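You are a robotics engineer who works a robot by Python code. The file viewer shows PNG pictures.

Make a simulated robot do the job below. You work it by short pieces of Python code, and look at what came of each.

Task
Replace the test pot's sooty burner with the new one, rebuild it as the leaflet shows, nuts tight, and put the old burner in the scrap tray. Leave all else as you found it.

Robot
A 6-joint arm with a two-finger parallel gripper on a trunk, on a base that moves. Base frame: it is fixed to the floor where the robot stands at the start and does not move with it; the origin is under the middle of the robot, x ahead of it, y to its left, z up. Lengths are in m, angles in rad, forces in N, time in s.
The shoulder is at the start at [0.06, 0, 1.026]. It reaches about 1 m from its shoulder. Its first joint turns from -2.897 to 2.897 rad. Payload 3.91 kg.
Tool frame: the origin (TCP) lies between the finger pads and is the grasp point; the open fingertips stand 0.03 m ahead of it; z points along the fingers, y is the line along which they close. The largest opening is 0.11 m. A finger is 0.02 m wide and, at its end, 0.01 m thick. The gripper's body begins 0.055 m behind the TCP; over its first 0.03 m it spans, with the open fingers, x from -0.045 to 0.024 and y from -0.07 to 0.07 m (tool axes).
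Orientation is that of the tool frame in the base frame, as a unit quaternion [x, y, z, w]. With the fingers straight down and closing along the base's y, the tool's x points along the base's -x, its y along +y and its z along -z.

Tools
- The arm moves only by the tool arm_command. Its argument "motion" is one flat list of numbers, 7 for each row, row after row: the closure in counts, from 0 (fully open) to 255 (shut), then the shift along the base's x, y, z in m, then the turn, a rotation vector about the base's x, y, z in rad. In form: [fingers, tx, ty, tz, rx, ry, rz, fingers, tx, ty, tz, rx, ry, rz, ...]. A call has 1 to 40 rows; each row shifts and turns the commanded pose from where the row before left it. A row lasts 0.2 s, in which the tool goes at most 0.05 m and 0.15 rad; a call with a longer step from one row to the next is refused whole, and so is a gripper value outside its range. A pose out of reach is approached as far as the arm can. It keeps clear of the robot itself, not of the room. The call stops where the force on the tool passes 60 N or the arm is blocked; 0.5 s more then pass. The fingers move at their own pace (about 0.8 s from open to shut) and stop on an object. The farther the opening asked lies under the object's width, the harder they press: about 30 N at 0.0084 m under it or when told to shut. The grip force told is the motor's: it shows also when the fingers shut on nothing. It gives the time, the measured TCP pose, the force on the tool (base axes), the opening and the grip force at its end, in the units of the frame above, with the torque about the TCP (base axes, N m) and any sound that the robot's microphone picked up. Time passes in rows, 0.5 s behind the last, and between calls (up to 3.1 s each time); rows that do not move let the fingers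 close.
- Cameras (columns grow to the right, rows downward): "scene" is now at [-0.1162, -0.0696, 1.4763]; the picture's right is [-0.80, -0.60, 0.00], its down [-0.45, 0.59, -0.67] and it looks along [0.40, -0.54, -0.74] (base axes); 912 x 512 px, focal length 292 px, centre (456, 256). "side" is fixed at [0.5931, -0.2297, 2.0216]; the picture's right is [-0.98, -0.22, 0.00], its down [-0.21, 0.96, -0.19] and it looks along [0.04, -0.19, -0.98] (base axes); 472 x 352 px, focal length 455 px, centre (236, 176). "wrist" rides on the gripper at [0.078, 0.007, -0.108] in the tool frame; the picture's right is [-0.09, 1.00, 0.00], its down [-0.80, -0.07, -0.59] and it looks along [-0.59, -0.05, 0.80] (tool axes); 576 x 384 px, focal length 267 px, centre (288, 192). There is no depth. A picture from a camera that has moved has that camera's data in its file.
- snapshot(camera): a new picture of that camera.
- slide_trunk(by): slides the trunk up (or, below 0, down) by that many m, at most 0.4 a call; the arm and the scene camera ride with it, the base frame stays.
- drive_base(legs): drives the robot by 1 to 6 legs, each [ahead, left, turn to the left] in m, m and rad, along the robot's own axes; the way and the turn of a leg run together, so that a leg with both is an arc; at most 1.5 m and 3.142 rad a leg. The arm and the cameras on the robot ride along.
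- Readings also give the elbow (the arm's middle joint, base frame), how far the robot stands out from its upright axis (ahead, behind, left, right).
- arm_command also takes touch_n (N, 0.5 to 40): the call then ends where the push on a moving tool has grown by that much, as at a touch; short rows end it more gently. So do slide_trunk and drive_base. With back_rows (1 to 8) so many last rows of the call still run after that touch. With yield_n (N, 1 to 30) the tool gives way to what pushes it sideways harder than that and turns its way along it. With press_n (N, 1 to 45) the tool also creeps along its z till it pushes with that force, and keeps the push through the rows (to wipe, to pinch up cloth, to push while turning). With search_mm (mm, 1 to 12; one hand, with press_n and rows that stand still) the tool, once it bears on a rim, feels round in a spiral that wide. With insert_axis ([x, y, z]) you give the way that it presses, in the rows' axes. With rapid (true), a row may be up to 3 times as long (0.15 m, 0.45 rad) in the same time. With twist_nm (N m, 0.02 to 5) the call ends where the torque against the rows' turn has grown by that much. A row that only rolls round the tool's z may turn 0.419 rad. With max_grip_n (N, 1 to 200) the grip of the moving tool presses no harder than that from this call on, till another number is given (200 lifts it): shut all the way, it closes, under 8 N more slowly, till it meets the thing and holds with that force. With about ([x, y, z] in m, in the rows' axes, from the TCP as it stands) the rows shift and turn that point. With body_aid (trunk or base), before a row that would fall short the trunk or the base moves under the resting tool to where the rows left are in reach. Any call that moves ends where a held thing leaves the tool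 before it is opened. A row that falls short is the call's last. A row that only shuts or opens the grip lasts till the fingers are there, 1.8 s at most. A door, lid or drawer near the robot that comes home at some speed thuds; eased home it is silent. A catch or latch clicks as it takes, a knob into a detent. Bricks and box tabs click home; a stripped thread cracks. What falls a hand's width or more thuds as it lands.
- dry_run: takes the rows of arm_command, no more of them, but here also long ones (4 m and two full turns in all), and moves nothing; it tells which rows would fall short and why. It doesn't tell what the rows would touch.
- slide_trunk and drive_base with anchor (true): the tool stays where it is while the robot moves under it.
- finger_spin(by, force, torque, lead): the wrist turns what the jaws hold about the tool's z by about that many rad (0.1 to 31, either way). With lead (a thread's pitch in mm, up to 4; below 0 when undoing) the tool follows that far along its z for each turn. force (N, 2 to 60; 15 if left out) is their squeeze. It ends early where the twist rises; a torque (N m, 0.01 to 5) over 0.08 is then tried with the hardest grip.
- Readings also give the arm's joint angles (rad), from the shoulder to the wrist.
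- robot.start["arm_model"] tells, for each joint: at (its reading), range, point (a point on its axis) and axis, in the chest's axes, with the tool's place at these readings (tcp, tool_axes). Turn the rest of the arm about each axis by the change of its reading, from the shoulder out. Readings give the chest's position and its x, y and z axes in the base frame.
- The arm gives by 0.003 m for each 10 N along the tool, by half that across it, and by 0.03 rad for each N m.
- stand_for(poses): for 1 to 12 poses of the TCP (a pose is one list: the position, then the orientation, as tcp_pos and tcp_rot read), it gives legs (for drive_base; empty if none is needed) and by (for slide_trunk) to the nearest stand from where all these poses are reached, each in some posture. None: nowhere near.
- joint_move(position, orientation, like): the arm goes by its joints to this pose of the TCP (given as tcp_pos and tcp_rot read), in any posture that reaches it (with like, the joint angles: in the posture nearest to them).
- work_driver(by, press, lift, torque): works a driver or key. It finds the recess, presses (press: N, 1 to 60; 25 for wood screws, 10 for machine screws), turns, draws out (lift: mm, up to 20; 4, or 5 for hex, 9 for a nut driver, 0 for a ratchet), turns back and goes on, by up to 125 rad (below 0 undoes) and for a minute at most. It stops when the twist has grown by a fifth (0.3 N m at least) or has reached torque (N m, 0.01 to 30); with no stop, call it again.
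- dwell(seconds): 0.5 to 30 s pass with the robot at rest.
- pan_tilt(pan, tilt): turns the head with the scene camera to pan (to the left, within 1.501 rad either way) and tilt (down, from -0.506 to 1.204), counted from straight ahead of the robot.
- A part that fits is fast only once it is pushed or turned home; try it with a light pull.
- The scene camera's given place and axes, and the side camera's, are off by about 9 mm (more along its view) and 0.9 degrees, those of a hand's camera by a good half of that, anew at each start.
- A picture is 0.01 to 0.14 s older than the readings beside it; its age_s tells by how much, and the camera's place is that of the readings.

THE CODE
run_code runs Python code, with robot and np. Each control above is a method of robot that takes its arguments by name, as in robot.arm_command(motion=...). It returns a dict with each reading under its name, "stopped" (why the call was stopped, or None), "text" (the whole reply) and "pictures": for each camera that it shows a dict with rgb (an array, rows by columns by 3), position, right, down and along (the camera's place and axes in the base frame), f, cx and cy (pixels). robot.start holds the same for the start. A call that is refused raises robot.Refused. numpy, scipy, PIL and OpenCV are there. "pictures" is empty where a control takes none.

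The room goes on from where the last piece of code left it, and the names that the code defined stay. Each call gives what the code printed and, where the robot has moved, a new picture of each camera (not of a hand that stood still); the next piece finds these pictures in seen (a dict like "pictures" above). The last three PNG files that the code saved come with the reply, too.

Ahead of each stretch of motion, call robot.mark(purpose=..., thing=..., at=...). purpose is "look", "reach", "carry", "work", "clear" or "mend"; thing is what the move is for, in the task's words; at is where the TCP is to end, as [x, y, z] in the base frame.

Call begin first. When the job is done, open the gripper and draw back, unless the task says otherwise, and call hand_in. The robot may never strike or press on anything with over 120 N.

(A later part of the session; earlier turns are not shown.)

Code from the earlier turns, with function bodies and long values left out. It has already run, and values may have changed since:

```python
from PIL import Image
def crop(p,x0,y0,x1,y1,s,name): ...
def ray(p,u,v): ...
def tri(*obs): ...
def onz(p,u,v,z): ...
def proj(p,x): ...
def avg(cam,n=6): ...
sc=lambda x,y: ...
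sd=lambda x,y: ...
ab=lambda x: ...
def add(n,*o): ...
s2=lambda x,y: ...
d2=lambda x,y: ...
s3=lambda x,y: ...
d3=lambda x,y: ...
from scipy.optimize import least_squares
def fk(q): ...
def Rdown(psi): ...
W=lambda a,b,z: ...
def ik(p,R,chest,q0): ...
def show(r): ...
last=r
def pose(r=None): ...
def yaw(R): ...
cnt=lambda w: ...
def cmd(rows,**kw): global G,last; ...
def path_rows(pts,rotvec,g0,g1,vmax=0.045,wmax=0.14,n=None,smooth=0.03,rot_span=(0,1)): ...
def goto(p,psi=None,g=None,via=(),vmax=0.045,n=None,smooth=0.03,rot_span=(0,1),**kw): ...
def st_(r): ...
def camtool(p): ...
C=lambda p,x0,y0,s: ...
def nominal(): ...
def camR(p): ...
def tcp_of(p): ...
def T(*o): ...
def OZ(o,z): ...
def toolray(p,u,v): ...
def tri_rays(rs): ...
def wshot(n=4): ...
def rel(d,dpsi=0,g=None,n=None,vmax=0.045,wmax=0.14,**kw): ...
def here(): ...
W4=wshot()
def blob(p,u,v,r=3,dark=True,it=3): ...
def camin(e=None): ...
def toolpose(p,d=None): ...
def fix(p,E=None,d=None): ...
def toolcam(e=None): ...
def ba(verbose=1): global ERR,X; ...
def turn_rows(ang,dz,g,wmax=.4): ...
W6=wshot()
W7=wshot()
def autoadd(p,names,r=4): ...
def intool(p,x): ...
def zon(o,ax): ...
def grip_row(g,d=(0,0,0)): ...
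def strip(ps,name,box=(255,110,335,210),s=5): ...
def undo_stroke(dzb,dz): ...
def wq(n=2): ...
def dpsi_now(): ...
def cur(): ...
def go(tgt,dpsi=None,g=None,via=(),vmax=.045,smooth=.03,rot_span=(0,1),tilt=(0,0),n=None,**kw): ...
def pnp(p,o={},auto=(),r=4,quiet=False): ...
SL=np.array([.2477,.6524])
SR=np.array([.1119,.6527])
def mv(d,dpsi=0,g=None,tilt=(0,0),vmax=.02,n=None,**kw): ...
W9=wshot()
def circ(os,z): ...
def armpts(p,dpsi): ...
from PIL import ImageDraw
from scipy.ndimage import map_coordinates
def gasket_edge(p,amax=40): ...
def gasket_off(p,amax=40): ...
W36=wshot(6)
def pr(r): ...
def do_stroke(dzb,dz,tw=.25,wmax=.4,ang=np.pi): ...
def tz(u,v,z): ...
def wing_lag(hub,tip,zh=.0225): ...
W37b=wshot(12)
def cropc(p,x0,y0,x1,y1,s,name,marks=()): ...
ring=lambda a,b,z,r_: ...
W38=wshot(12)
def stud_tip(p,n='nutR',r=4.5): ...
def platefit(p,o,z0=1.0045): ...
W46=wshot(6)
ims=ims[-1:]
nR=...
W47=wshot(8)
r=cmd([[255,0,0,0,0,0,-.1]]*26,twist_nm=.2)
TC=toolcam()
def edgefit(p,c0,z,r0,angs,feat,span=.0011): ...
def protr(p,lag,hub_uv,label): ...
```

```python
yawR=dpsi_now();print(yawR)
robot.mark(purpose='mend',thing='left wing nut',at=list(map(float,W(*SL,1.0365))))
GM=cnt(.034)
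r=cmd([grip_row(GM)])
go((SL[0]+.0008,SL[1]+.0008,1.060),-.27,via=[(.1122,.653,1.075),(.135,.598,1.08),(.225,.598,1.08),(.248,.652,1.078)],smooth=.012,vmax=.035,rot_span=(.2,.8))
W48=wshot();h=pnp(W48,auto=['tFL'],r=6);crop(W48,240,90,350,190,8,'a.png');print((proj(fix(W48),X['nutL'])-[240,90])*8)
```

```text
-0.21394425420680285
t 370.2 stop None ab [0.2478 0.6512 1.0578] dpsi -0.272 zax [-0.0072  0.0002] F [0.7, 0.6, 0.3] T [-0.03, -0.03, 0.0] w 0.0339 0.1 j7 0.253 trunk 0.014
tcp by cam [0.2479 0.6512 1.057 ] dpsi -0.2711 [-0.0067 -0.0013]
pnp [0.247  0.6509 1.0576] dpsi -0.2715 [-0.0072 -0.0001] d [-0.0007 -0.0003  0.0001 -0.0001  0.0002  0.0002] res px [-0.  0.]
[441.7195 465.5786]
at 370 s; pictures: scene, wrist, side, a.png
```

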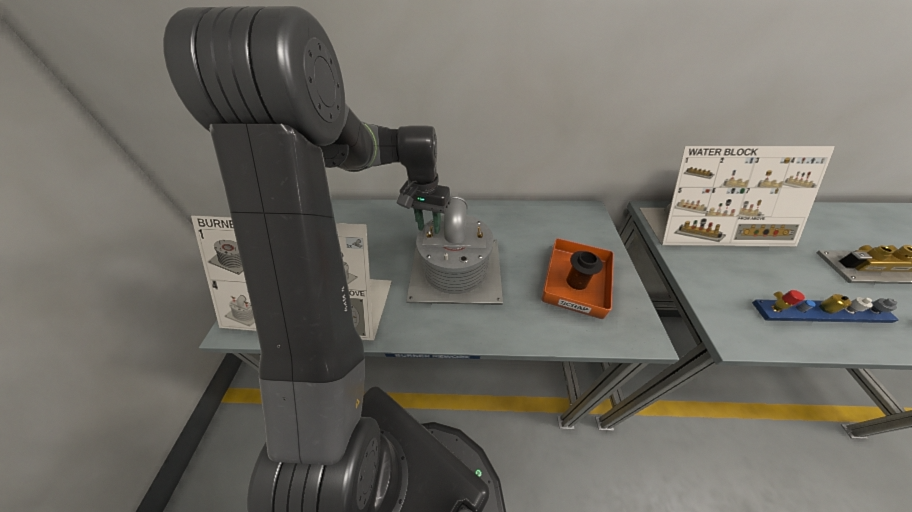

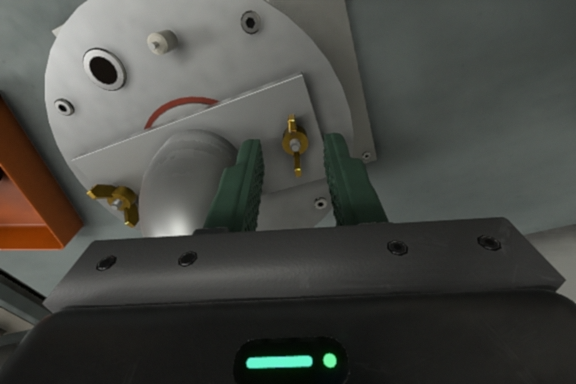

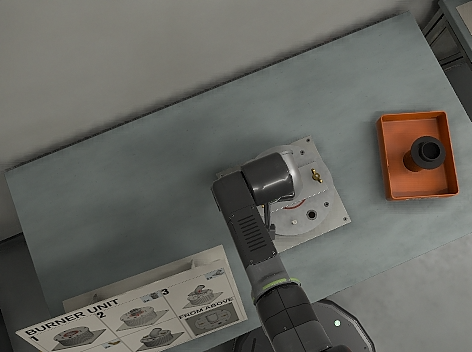

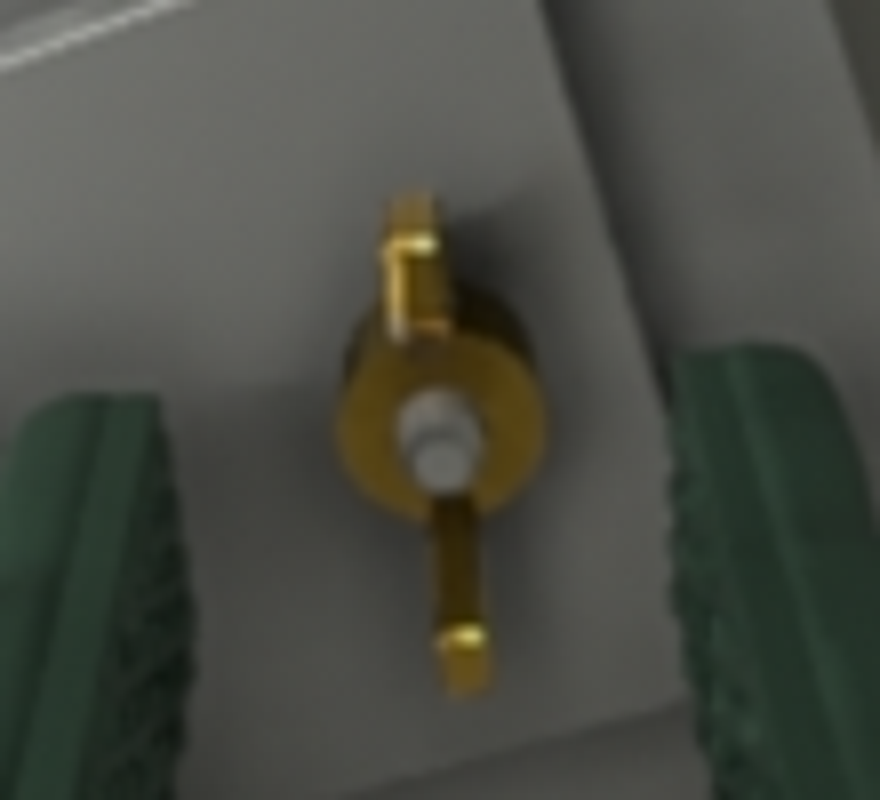

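```python
mv(np.r_[(np.array([.2478,.6527])-h[:2])*.8,1.0366-h[2]],tilt=(0,-.004),vmax=.008)
W49=wshot();h=pnp(W49,auto=['tFL','tBL'],r=5)
r=cmd([grip_row(255,(*((np.array([.2478,.6527])-h[:2])*.7),0)),grip_row(255)]);pr(r);ims=[wq(3)]
r=cmd([[255,0,0,0,0,0,.1]]*9,twist_nm=.8);pr(r);ims.append(wq(4))
strip([W49]+ims,'a.png',box=(255,115,335,205),s=7)
```

```text
t 371.4 stop None ab [0.2484 0.6539 1.038 ] dpsi -0.272 zax [0.0002 0.0072] F [-0.4, -0.3, -0.4] T [0.01, 0.0, 0.04] w 0.0339 0.0 j7 0.248 trunk 0.014
tcp by cam [0.2497 0.6539 1.0388] dpsi -0.2691 [-0.0017  0.0074]
pnp [0.2482 0.6538 1.038 ] dpsi -0.2704 [-0.0023  0.0087] d [-0.0011 -0.0009 -0.0013  0.0001  0.0004 -0.0007] res px [ 0.   0.1 -0.2 -0.1]
372.5 None [0.2478 0.6529 1.0379] dpsi -0.27 [-0.5, 1.3, 0.0] -0.04 0.0148 []
375.6 None [0.2479 0.6531 1.038 ] dpsi 0.61 [2.2, 0.4, -0.2] -0.61 0.0149 []
at 376 s; pictures: scene, wrist, side, a.png
```

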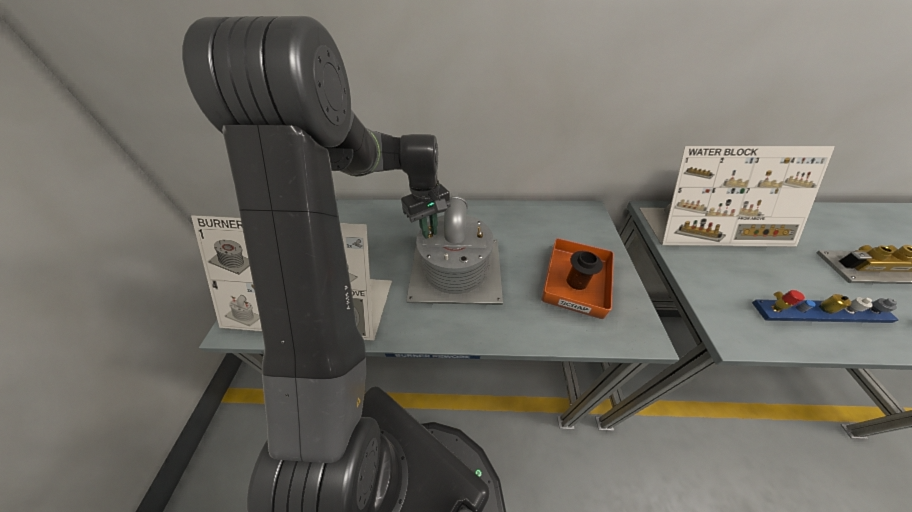

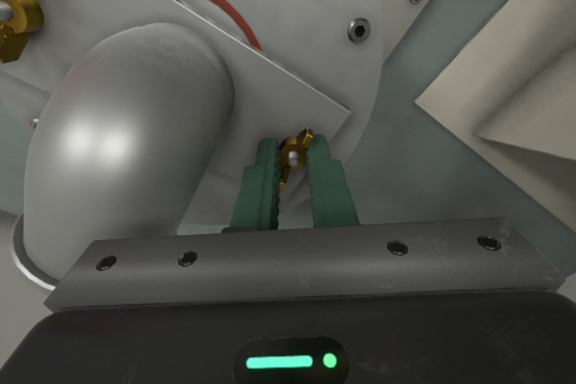

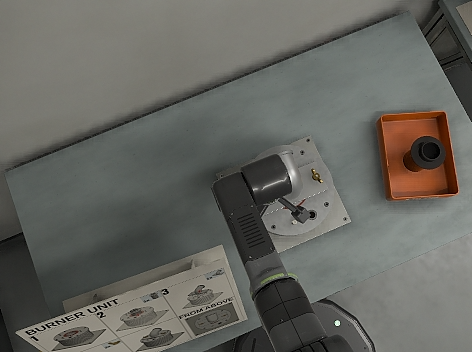

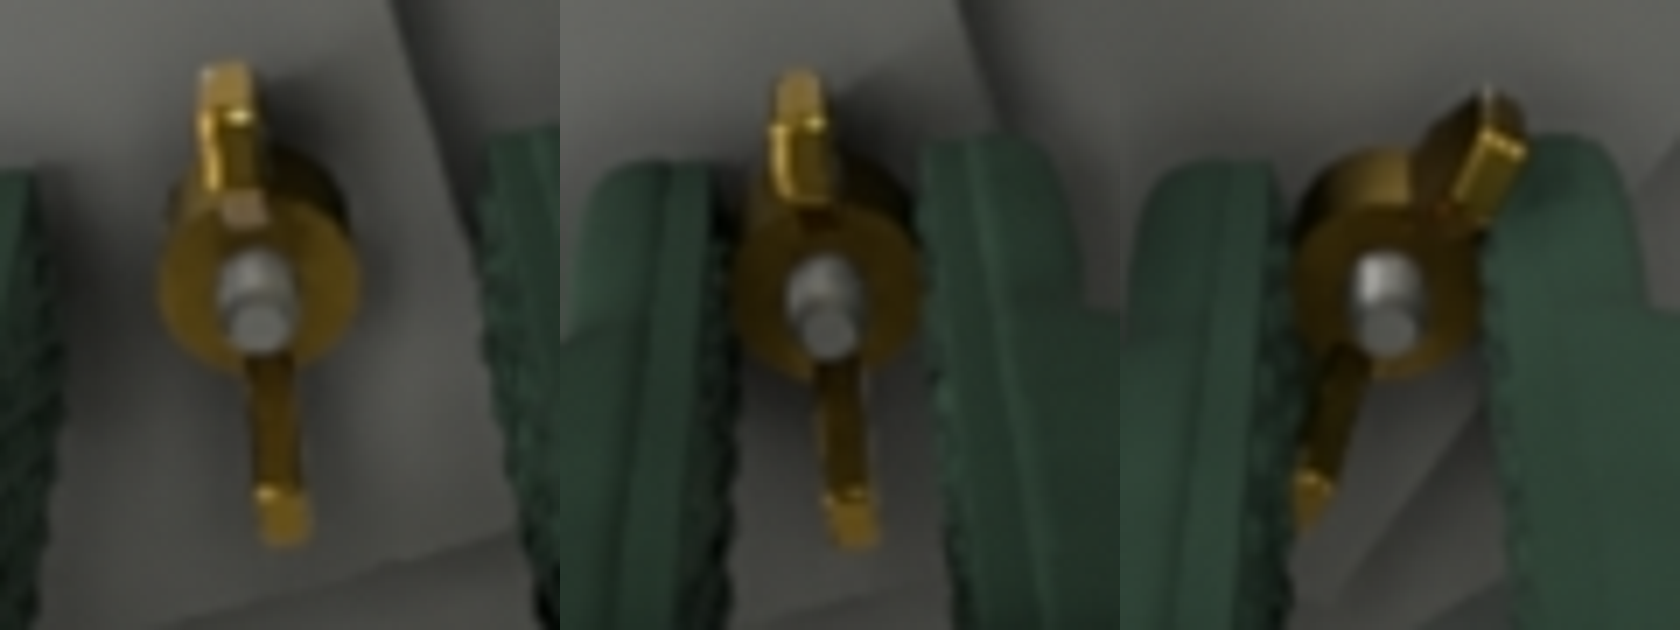

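```python
print(wing_lag((255+(826-560)/7,115+290/7),(255+(853-560)/7,115+522/7),.024),wing_lag((255+(1387-1120)/7,115+290/7),(255+(1308-1120)/7,115+498/7),.024))
for i in range(8):
    r=cmd([[255,0,0,0,0,0,.075]]*2,twist_nm=.8);pr(r)
    if abs(r['wrist_torque'][2])<.09: break
ims.append(wq(4));strip(ims[-2:],'a.png',box=(255,115,335,205),s=7)
```

```text
(array([0.0009, 0.    , 0.024 ]), array([-0.0143,  0.001 ,  0.0135]), np.float64(0.01527833454113876), np.float64(0.06341534429315589)) (array([0.0009, 0.0001, 0.024 ]), array([-0.0113, -0.0071,  0.0135]), np.float64(0.01421413456204675), np.float64(-0.5336666716598453))
376.2 None [0.2479 0.6531 1.038 ] dpsi 0.76 [1.6, 0.5, -0.3] -0.53 0.0148 []
377.2 None [0.2479 0.653  1.038 ] dpsi 0.92 [2.6, 2.3, 0.1] -0.42 0.0146 []
377.8 None [0.2478 0.6531 1.038 ] dpsi 1.06 [-0.7, 4.0, -0.3] -0.32 0.0146 []
378.5 None [0.2479 0.653  1.038 ] dpsi 1.21 [-2.1, 1.9, -0.6] -0.23 0.0146 []
379.3 None [0.248  0.6531 1.038 ] dpsi 1.37 [-1.2, 2.6, 0.1] -0.14 0.0142 []
380.0 None [0.2478 0.6531 1.0381] dpsi 1.52 [-1.3, 3.5, -1.1] -0.1 0.0143 []
380.7 None [0.2479 0.653  1.0381] dpsi 1.68 [-0.4, 1.8, 3.1] -0.08 0.0143 []
at 381 s; pictures: scene, wrist, side, a.png
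```

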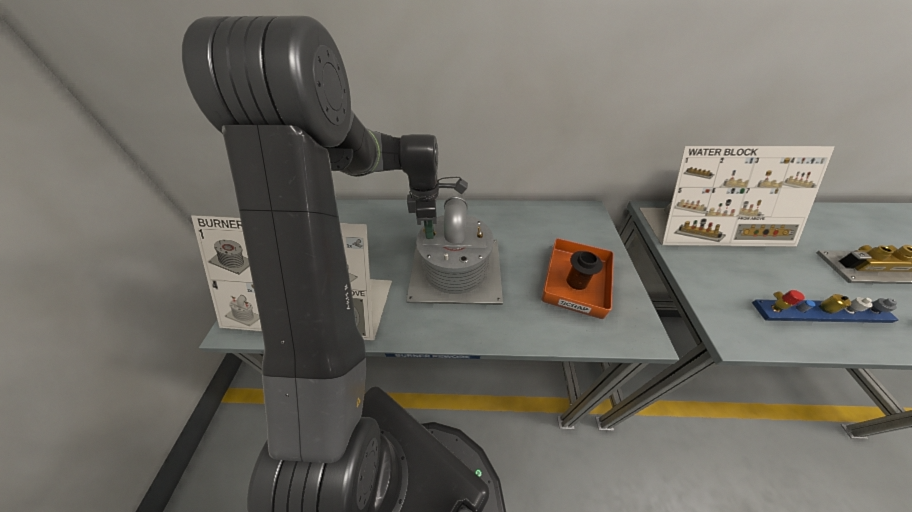

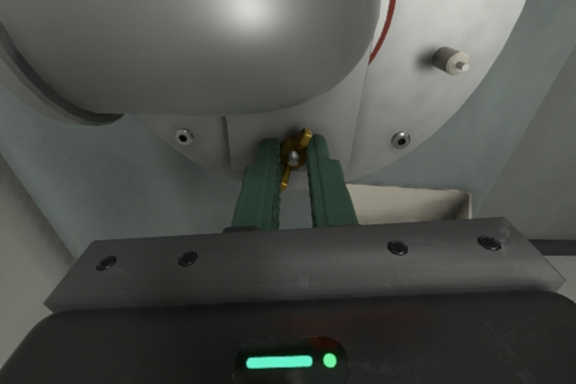

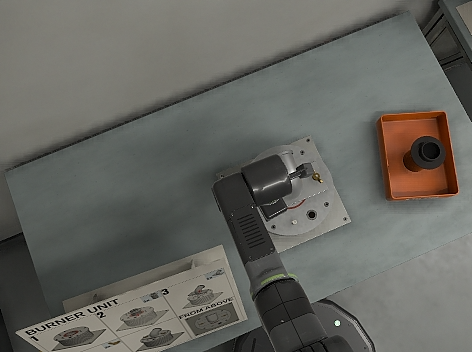

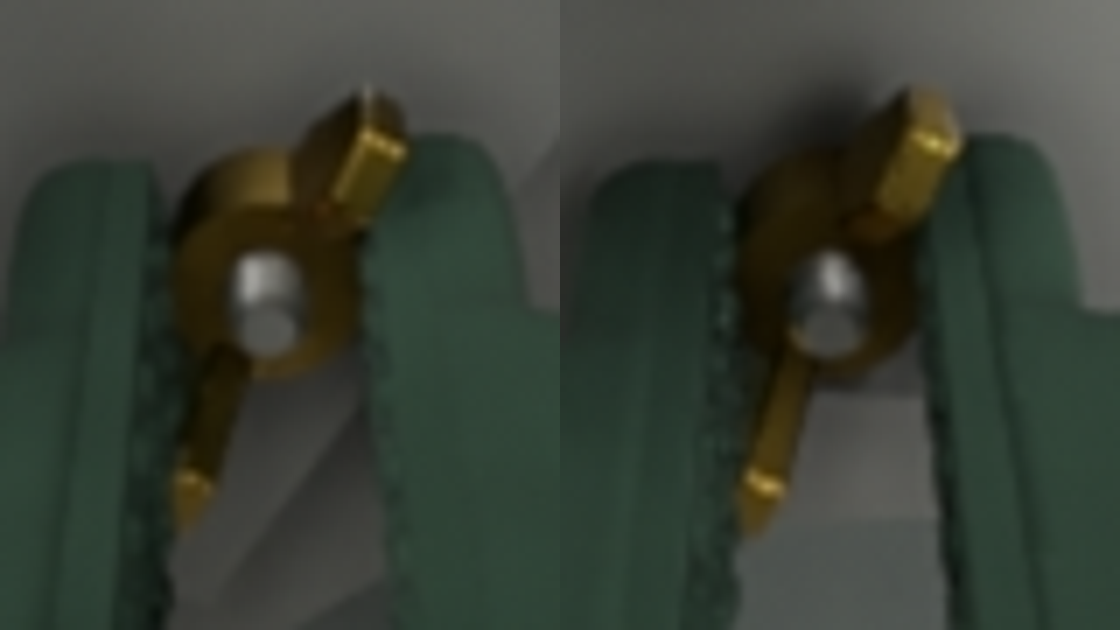

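```python
print(wing_lag((255+(827-560)/7,115+290/7),(255+(760-560)/7,115+508/7),.024))
robot.mark(purpose='reach',thing='right wing nut',at=list(map(float,W(*SR,1.0365))))
r=cmd([grip_row(GM)])
go((SR[0]+.0003,SR[1]+.0015,1.060),-.21,via=[(.248,.653,1.075),(.228,.588,1.08),(.135,.592,1.08),(.112,.652,1.078)],smooth=.012,vmax=.035,rot_span=(.15,.85),tilt=(-.003,0))
W50=wshot();h=pnp(W50,auto=['tFR'],r=6);crop(W50,240,90,350,190,8,'a.png');print((proj(fix(W50),X['nutR'])-[240,90])*8)
```

```text
(array([0.0009, 0.0001, 0.024 ]), array([-0.0124, -0.0063,  0.0135]), np.float64(0.01473512369637623), np.float64(-0.4474286009049269))
t 386.0 stop None ab [0.114  0.6545 1.06  ] dpsi -0.208 zax [-0.0028  0.0066] F [0.3, 0.7, 0.2] T [0.03, -0.01, -0.01] w 0.0341 0.0 j7 -0.054 trunk 0.014
tcp by cam [0.1145 0.6544 1.0616] dpsi -0.2088 [-0.0018  0.0075]
pnp [0.1135 0.6545 1.0622] dpsi -0.2091 [-0.0024  0.0086] d [-0.0006 -0.0007  0.0001 -0.0002  0.0002  0.0003] res px [-0.  0.]
[395.9283 405.5427]
at 386 s; pictures: scene, wrist, side, a.png
```

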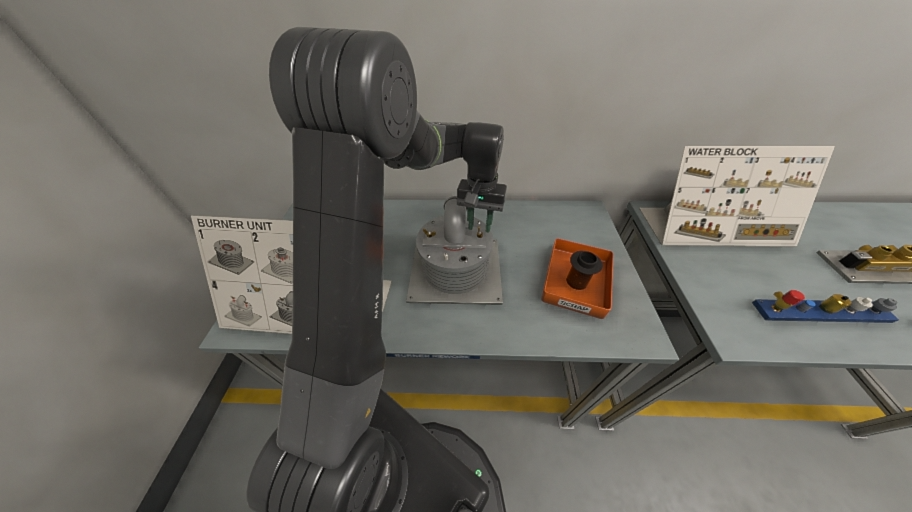

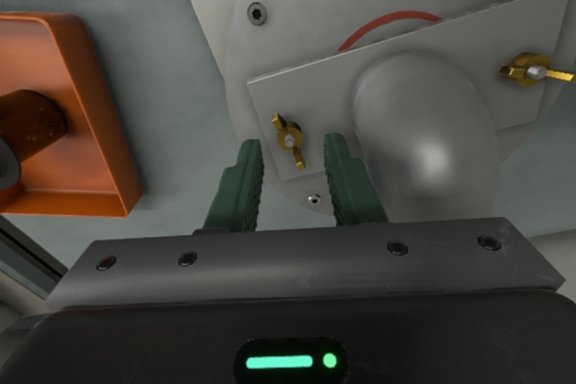

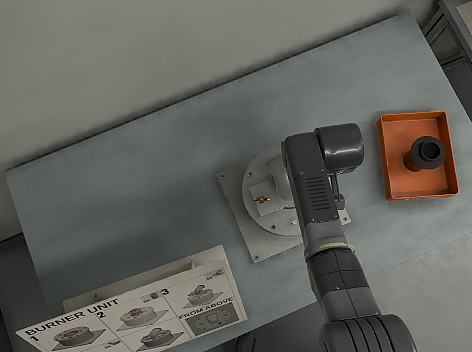

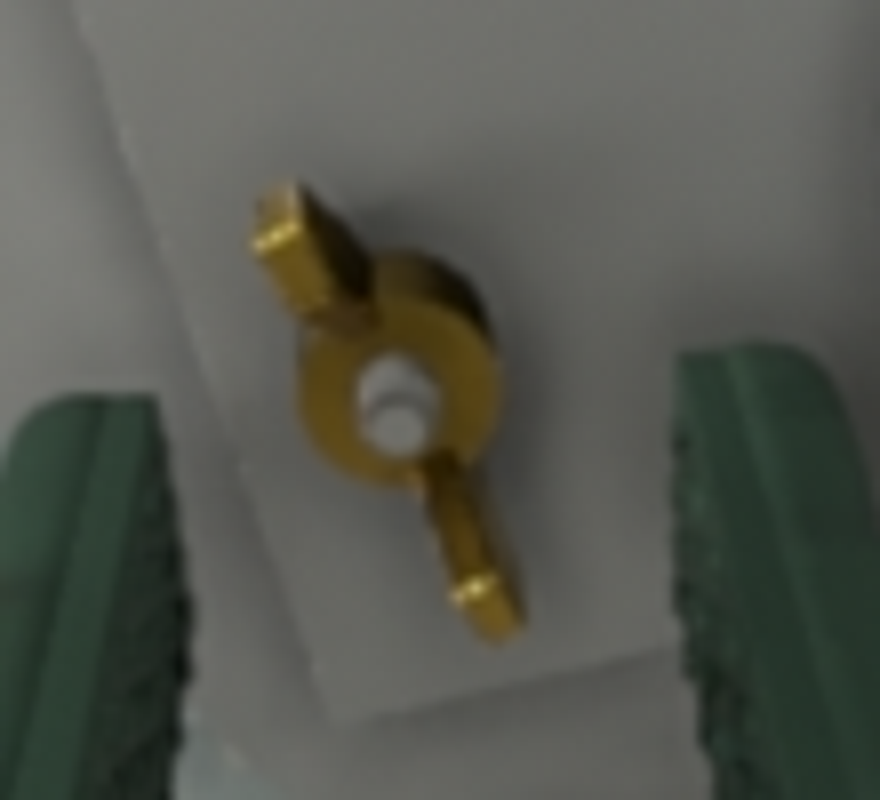

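```python
h=pnp(W50,dict(nutR=(W50,240+398/8,90+428/8)),auto=['tFR','tBR'],r=4.5)
robot.mark(purpose='work',thing='right wing nut',at=list(map(float,W(*SR,1.0365))))
mv(np.r_[(np.array([.1121,.6529])-h[:2])*.7,1.0367-h[2]],tilt=(-.004,0),vmax=.008)
W51=wshot();h=pnp(W51,auto=['tFR','tBR'],r=5)
r=cmd([grip_row(255,(*((np.array([.1121,.6529])-h[:2])*.7),0)),grip_row(255)]);pr(r);ims=[wq(3)]
r=cmd(turn_rows(-1.36,-.0002,255,.2),twist_nm=.3);pr(r);ims.append(wq(8))
for i in range(8):
    if r['stopped'] or r['wrist_torque'][2]>.27 or last['joint angles'][-1]>2.75: break
    r=cmd([[255,0,0,0,0,0,-.1]]*2,twist_nm=.4);pr(r)
ims.append(wq(4));strip(ims,'a.png',box=(255,115,335,205),s=7)
```

```text
pnp [0.1135 0.6543 1.0598] dpsi -0.2071 [-0.0008  0.0062] d [-0.0007 -0.0006 -0.0022 -0.0025 -0.0014  0.0022] res px [-0.2 -1.  -0.1  0.5  0.4  0.6]
t 387.1 stop None ab [0.1115 0.6525 1.0374] dpsi -0.208 zax [-0.0033 -0.005 ] F [0.3, 0.1, -0.1] T [0.0, -0.01, 0.01] w 0.0341 0.0 j7 -0.054 trunk 0.014
tcp by cam [0.1119 0.653  1.0372] dpsi -0.2073 [-0.0043 -0.004 ]
pnp [0.1116 0.6538 1.0372] dpsi -0.2070 [-0.0048 -0.0026] d [ 0.0004 -0.0008 -0.0005  0.0001  0.0001  0.0009] res px [-0.   0.1  0.1 -0.1]
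388.1 None [0.1119 0.653  1.0365] dpsi -0.21 [-1.0, -0.7, 0.5] 0.01 0.0142 []
390.7 None [0.1117 0.653  1.0363] dpsi -1.57 [1.1, 1.1, -2.2] -0.01 0.0142 []
391.5 None [0.1117 0.6531 1.0363] dpsi -1.76 [1.1, 1.2, -3.0] 0.11 0.0142 []
392.3 None [0.1115 0.653  1.0363] dpsi -1.96 [2.9, -0.8, -3.2] 0.12 0.0142 []
393.2 stopped in row 2: the torque grew by the amount asked; the commanded pose is now the measured one [0.1115 0.653  1.0365] dpsi -2.10 [1.4, 0.3, 0.4] 0.25 0.0144 []
at 393 s; pictures: scene, wrist, side, a.png
```

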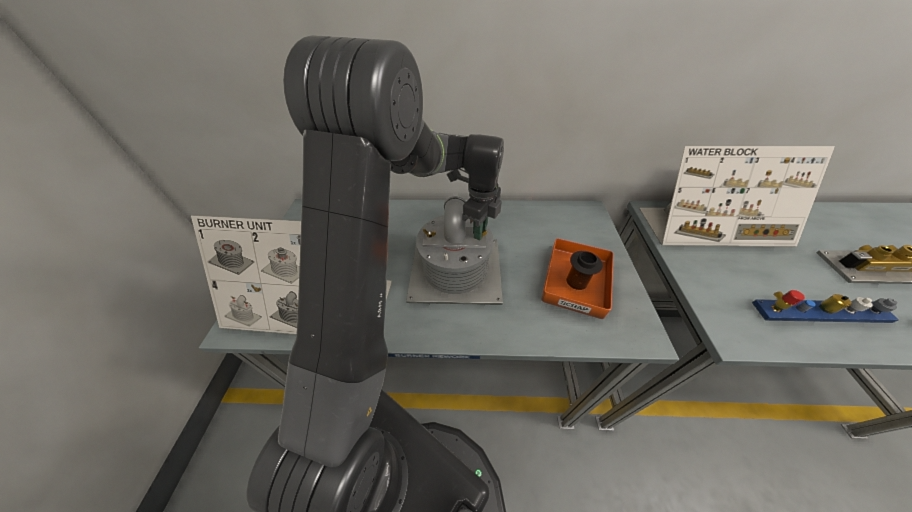

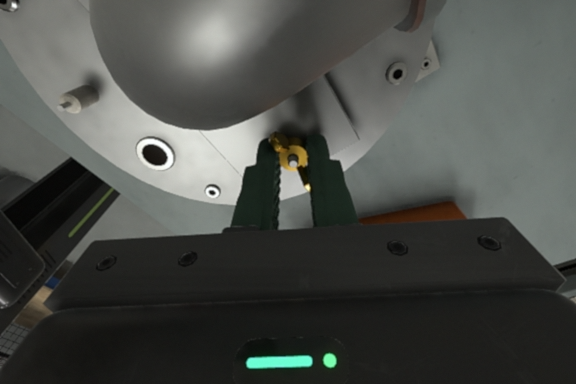

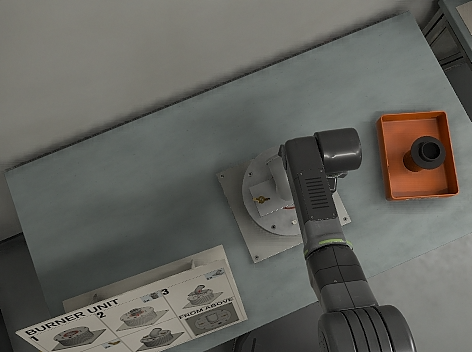

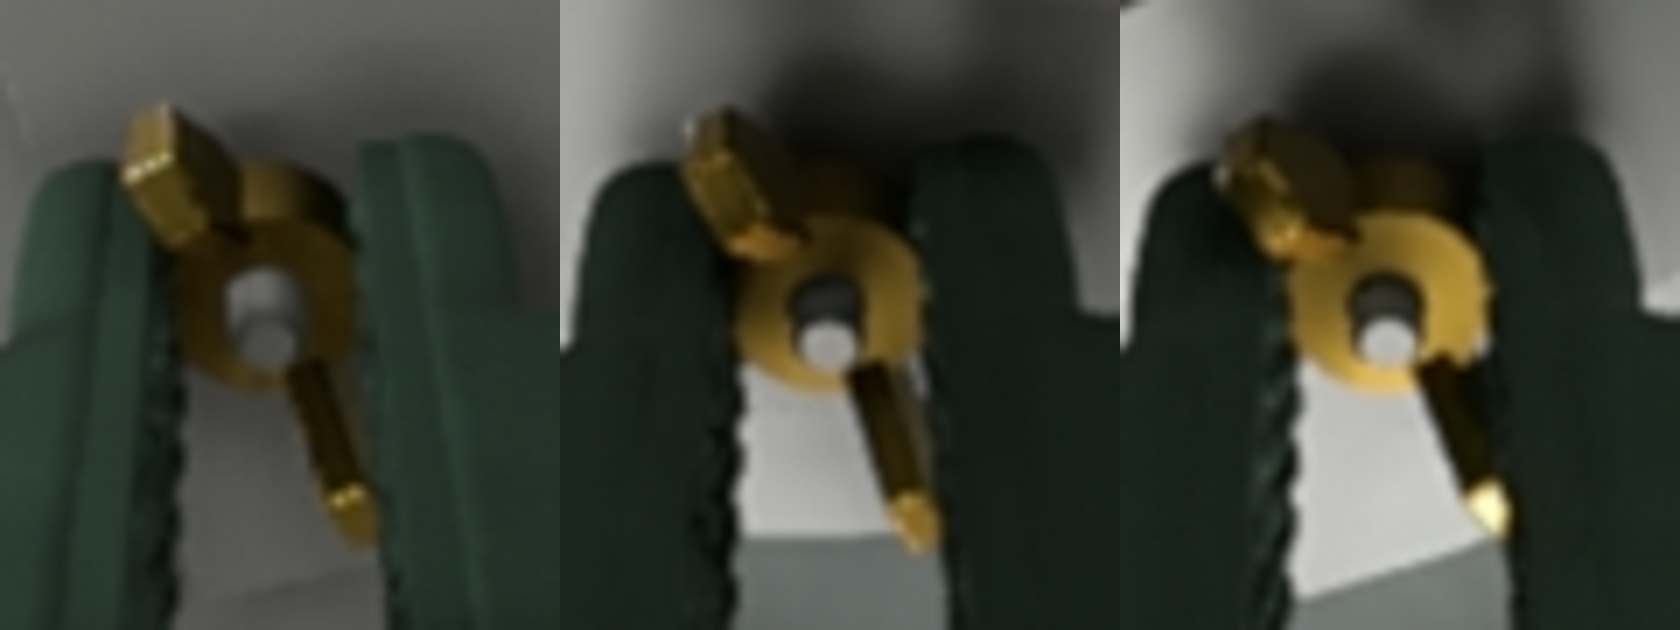

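```python
print(r['text']);print(r.keys())
W52=wshot(10)
protr(W9,0,(292.7,157),'R start');protr(ims[1],.41,(293.2,158.2),'R 8pi-.41');protr(W52,.5,(293.2,157.9),'R now')
print(wing_lag((255+(1387-1120)/7,115+300/7),(255+(1489-1120)/7,115+508/7)))
def big(p,u,v,s=16):
    a=np.clip(p['rgb']*1.5,0,255).astype('uint8');return np.asarray(Image.fromarray(a).transform((36*s,44*s),Image.EXTENT,(u-18,v-22,u+18,v+22),Image.BICUBIC))
im=Image.fromarray(np.hstack([big(W9,292.7,156.9),big(ims[1],293.2,158.2),big(W52,293.2,157.9)]));d=ImageDraw.Draw(im)
for y in (152,552,390,510): d.line([0,y,1800,y],fill='cyan')
im.save('a.png')
```

```text
time: 393.2
tcp_pos: [0.4667, -0.4701, 1.0365]
tcp_rot: [0.999, 0.042, 0.001, -0.002]
ft_force: [1.4, 0.3, 0.4]
wrist_torque: [0.01, -0.04, 0.25]
grip_width: 0.0144
gripper_force: 30.4
joint angles: [1.23, 0.787, 0.0, 1.251, 0.003, 1.107, 1.829]
elbow: [0.4251, -0.1663, 1.4507]
joints allow a turn about the tool's z of: [1.047, -4.712]
trunk travel left (down, up): [-0.526, 0.014]
robot x, y, heading: [0.2726, 0.0904, 0.003]
stands out: [0.299, 0.28, 0.28, 0.617]
chest position: [0.2743, 0.0855, 1.1108]
chest axes: [[1.0, 0.0048, -0.0003], [-0.0048, 1.0, 0.002], [0.0003, -0.002, 1.0]]
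head pan, tilt: [-0.925, 0.834]
stopped in row 2: the torque grew by the amount asked; the commanded pose is now the measured one
dict_keys(['stopped', 'text', 'time', 'tcp_pos', 'tcp_rot', 'ft_force', 'wrist_torque', 'grip_width', 'gripper_force', 'joint angles', 'elbow', "joints allow a turn about the tool's z of", 'trunk travel left (down, up)', 'robot x, y, heading', 'stands out', 'chest position', 'chest axes', 'head pan, tilt', 'stopped in row 2', 'pictures'])
tcp by cam [0.1121 0.654  1.0365] dpsi -2.0996 [0.0024 0.0048]
R start hub [ 0.0014 -0.0001] 0.00795 0.0001 stud [ 0.0011 -0.    ] 0.00218 9e-05 protrusion mm 6.65
R 8pi-.41 hub [0.0001 0.0002] 0.00785 0.00028 stud [0.0003 0.0001] 0.00212 0.00012 protrusion mm 5.92
R now hub [0.0005 0.0002] 0.00807 0.00017 stud [0.0006 0.0001] 0.00206 0.00012 protrusion mm 6.11
(array([0.0009, 0.0001, 0.0225]), array([-0.0123,  0.007 ,  0.012 ]), np.float64(0.014912250450323196), np.float64(0.485325381125268))
at 393 s; pictures: a.png
```

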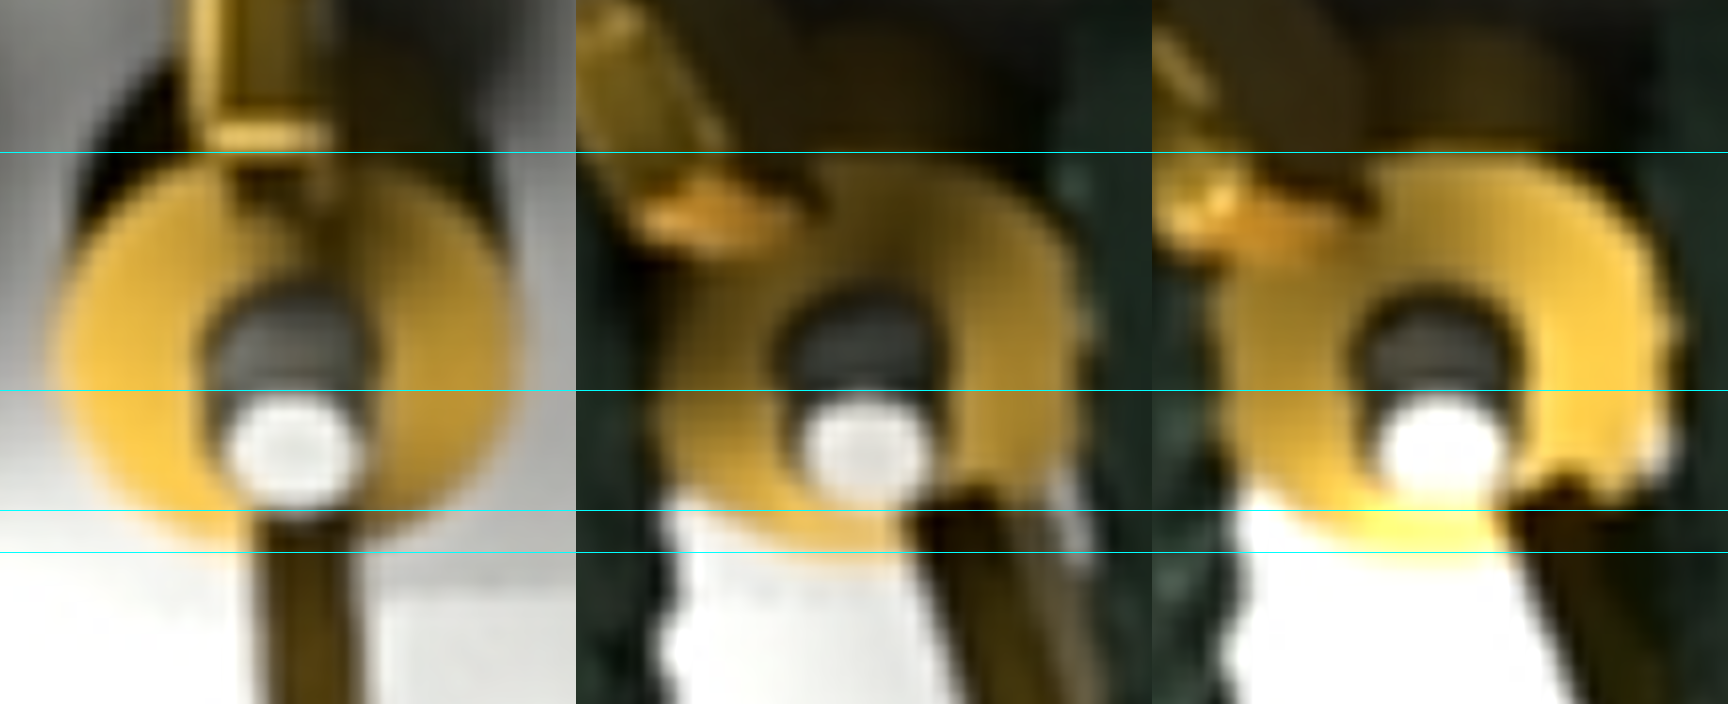

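```python
STD=set(robot.start.keys())|{"joints allow a turn about the tool's z of"}
def pr(r):
    p,R=pose(r);print(r['time'],ab(p),'dpsi %.3f'%dpsi_now(),r['ft_force'],r['wrist_torque'][2],r['grip_width'],[l for l in r['text'].split('\n') if l.split(':')[0] not in STD])
ims=[W52]
for i in range(6):
    r=cmd([[255,0,0,0,0,0,-.015]]*2,twist_nm=.45);pr(r);ims.append(wq(3))
    if r['stopped'] or r['wrist_torque'][2]>.42: break
strip([ims[0],ims[-1]],'a.png',box=(255,115,335,205),s=9)
```

```text
394.3 [0.1115 0.653  1.0366] dpsi -2.101 [1.5, 2.8, -0.6] 0.36 0.0144 ['stopped in row 2: the torque grew by the amount asked; the commanded pose is now the measured one']
at 394 s; pictures: scene, wrist, side, a.png
```

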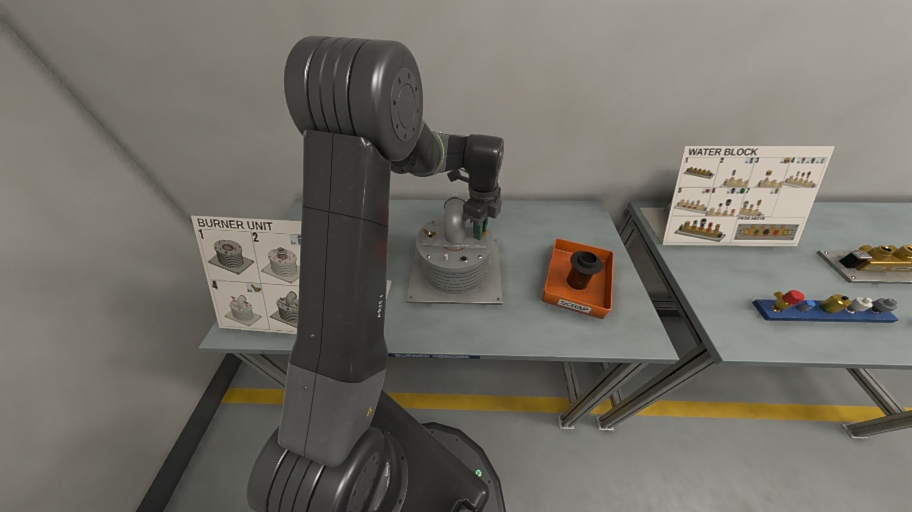

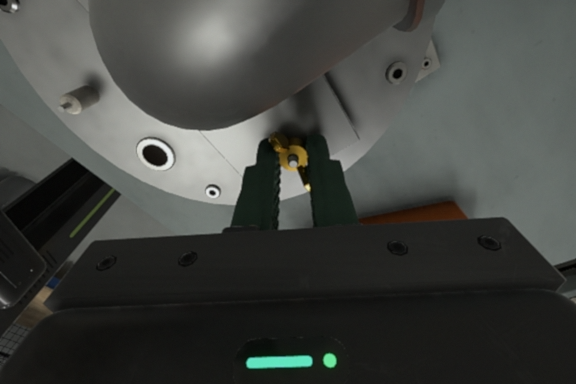

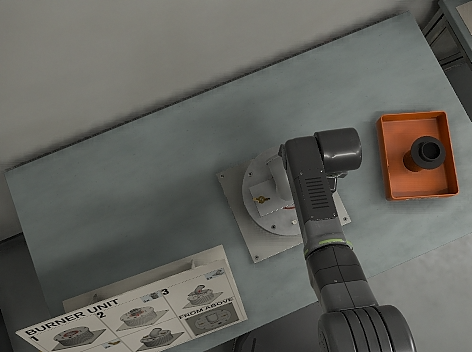

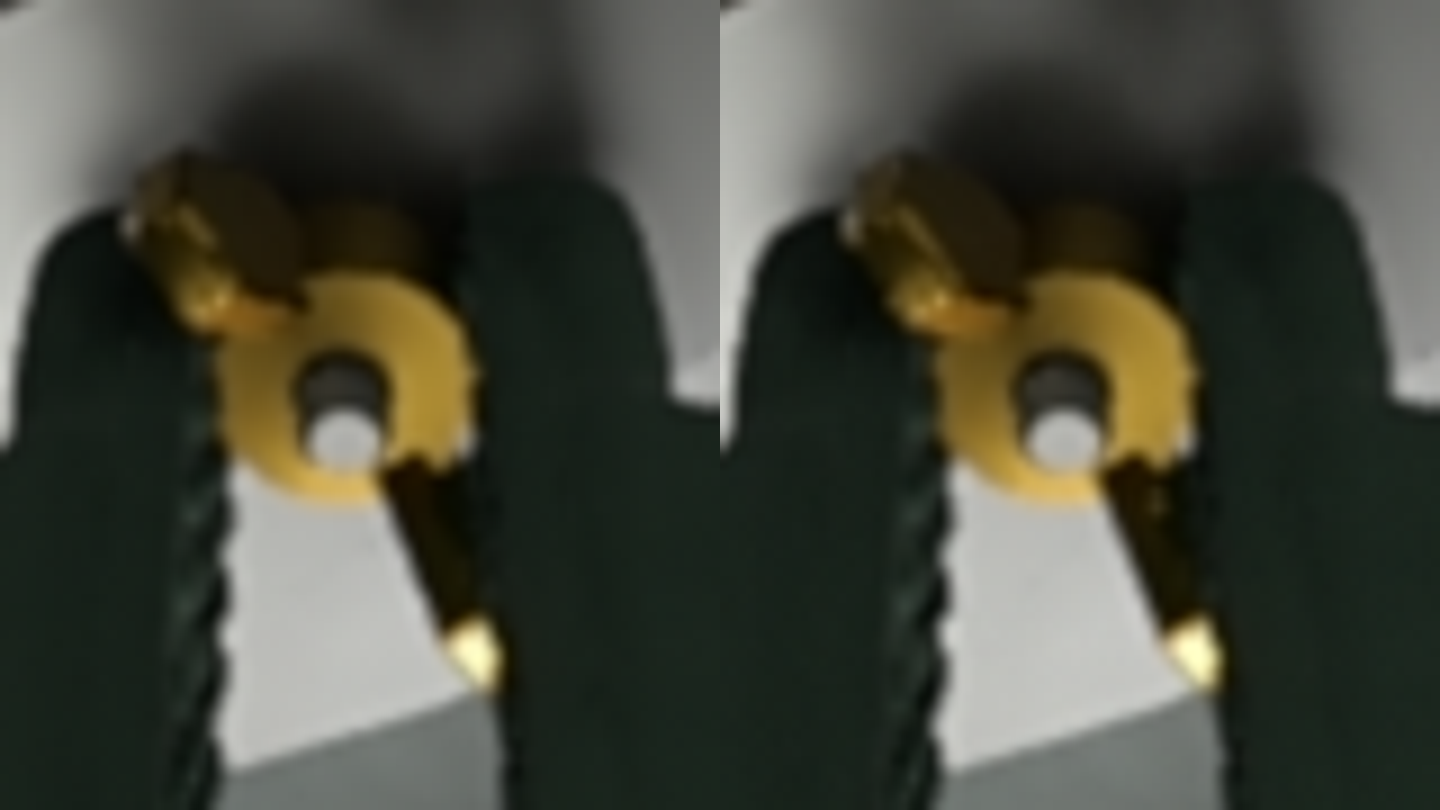

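```python
robot.mark(purpose='reach',thing='left wing nut',at=list(map(float,W(*SL,1.0365))))
r=cmd([grip_row(GM)]);pr(r);W53=wshot(10)
go((SL[0]+.0008,SL[1]+.0015,1.060),.82,via=[(.1122,.653,1.078),(.130,.586,1.082),(.228,.590,1.082),(.248,.652,1.078)],smooth=.012,vmax=.035,rot_span=(.12,.9))
W54=wshot();h=pnp(W54,auto=['tFL'],r=6);crop(W54,240,90,350,190,8,'a.png');print((proj(fix(W54),X['nutL'])-[240,90])*8)
strip([W9,W53],'b.png',box=(255,115,335,205),s=9)
```

```text
395.8 [0.1119 0.6523 1.0354] dpsi -2.109 [0.3, -0.2, 0.2] 0.01 0.0333 ['mean force: [0.5, 0.34, -0.29]']
tcp by cam [0.1142 0.6535 1.036 ] dpsi -2.1102 [0.0029 0.0069]
t 401.9 stop None ab [0.2496 0.6546 1.06  ] dpsi 0.822 zax [-0.0061 -0.0016] F [-0.8, 0.8, -0.4] T [-0.01, 0.0, -0.01] w 0.0333 0.0 j7 -0.834 trunk 0.014
tcp by cam [0.2487 0.6545 1.0591] dpsi 0.8222 [-0.0065 -0.0034]
pnp [0.2488 0.6549 1.0596] dpsi 0.8214 [-0.0077 -0.0031] d [ 0.0005 -0.0001  0.0001 -0.     -0.0001 -0.0001] res px [-0.  0.]
[436.9618 409.8653]
at 402 s; pictures: scene, wrist, side, a.png, b.png
```

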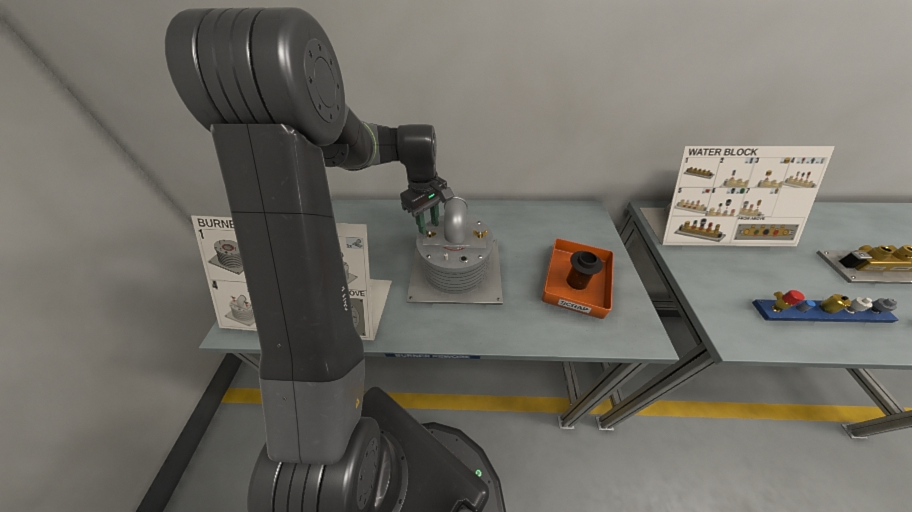

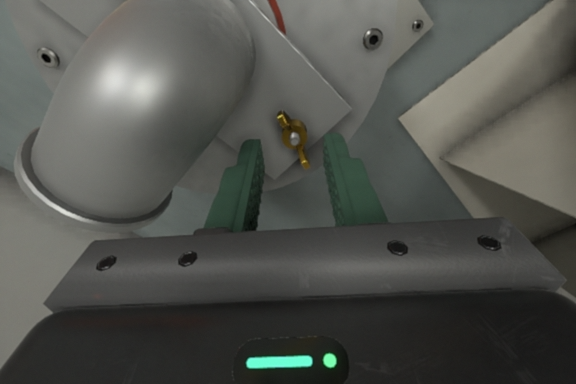

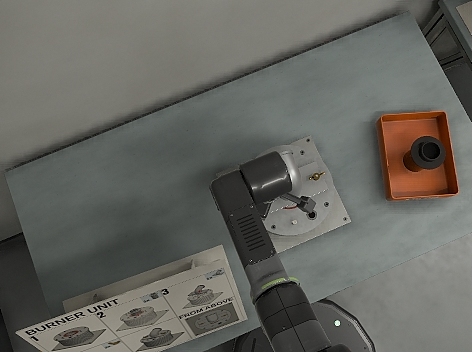

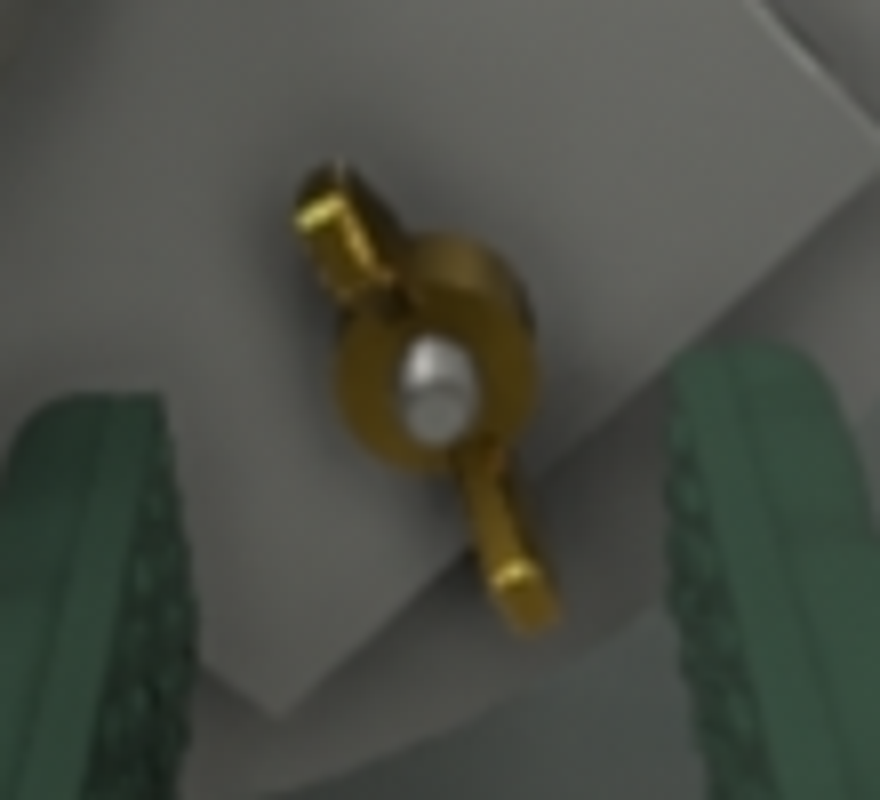

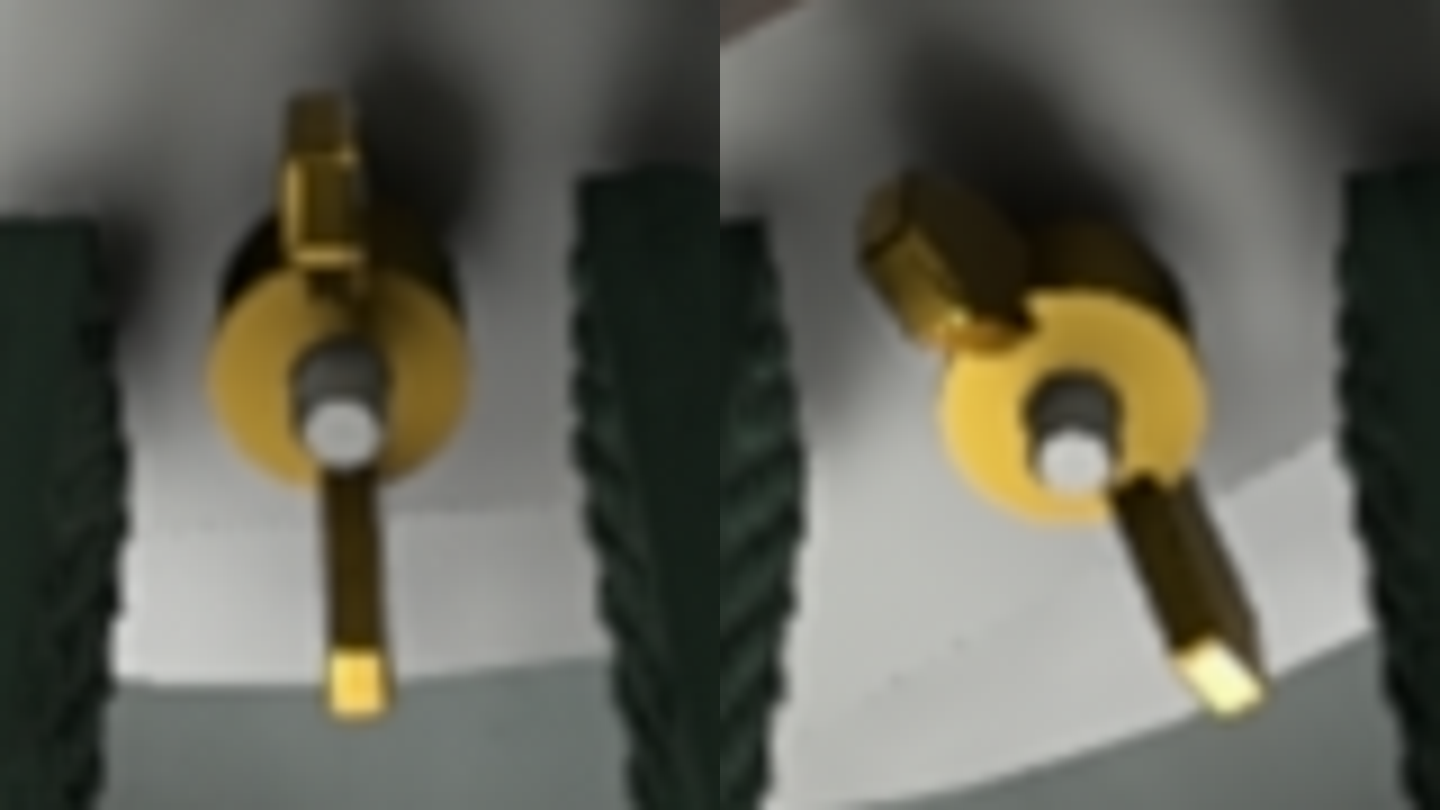

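```python
protr(W53,.5,(294.3,160.3),'R final')
robot.mark(purpose='work',thing='left wing nut',at=list(map(float,W(*SL,1.0365))))
mv(np.r_[(np.array([.2478,.6527])-h[:2])*.7,1.0365-h[2]],tilt=(0,-.003),vmax=.008)
W55=wshot();h=pnp(W55,auto=['tFL'],r=6)
r=cmd([grip_row(255,(*((np.array([.2478,.6527])-h[:2])*.7),0)),grip_row(255)]);pr(r);ims=[wq(3)]
for i in range(8):
    r=cmd([[255,0,0,0,0,0,-.04]]*3,twist_nm=max(.2,.55-r['wrist_torque'][2]));pr(r)
    if r['stopped'] or r['wrist_torque'][2]>.45: break
ims.append(wq(4));strip(ims,'a.png',box=(255,115,335,205),s=9)
```

```text
R final hub [-0.001   0.0006] 0.00812 0.0001 stud [-0.001   0.0006] 0.00211 0.00011 protrusion mm 6.23
t 403.5 stop None ab [0.2474 0.6523 1.0379] dpsi 0.822 zax [-0.0061 -0.0016] F [-0.3, 0.7, -0.7] T [-0.01, 0.01, 0.01] w 0.0333 0.1 j7 -0.836 trunk 0.014
tcp by cam [0.2484 0.6524 1.038 ] dpsi 0.8227 [-0.0053 -0.0029]
pnp [0.2477 0.6522 1.0384] dpsi 0.8222 [-0.0067 -0.0027] d [-0.0004 -0.0002 -0.0001 -0.0001  0.0001  0.0001] res px [-0. -0.]
404.7 [0.2479 0.6518 1.0373] dpsi 0.818 [-0.2, 0.7, -1.2] 0.0 0.0139 []
405.6 [0.2481 0.6519 1.0373] dpsi 0.711 [0.3, 3.5, 0.5] 0.25 0.014 []
406.5 [0.2481 0.6519 1.0373] dpsi 0.590 [2.3, 4.7, 1.8] 0.31 0.0143 []
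407.6 [0.2482 0.6519 1.0372] dpsi 0.476 [0.7, 4.1, 0.6] 0.38 0.0143 []
408.4 [0.2482 0.6519 1.0372] dpsi 0.357 [0.5, 3.3, 2.3] 0.49 0.0142 []
at 408 s; pictures: scene, wrist, side, a.png
```

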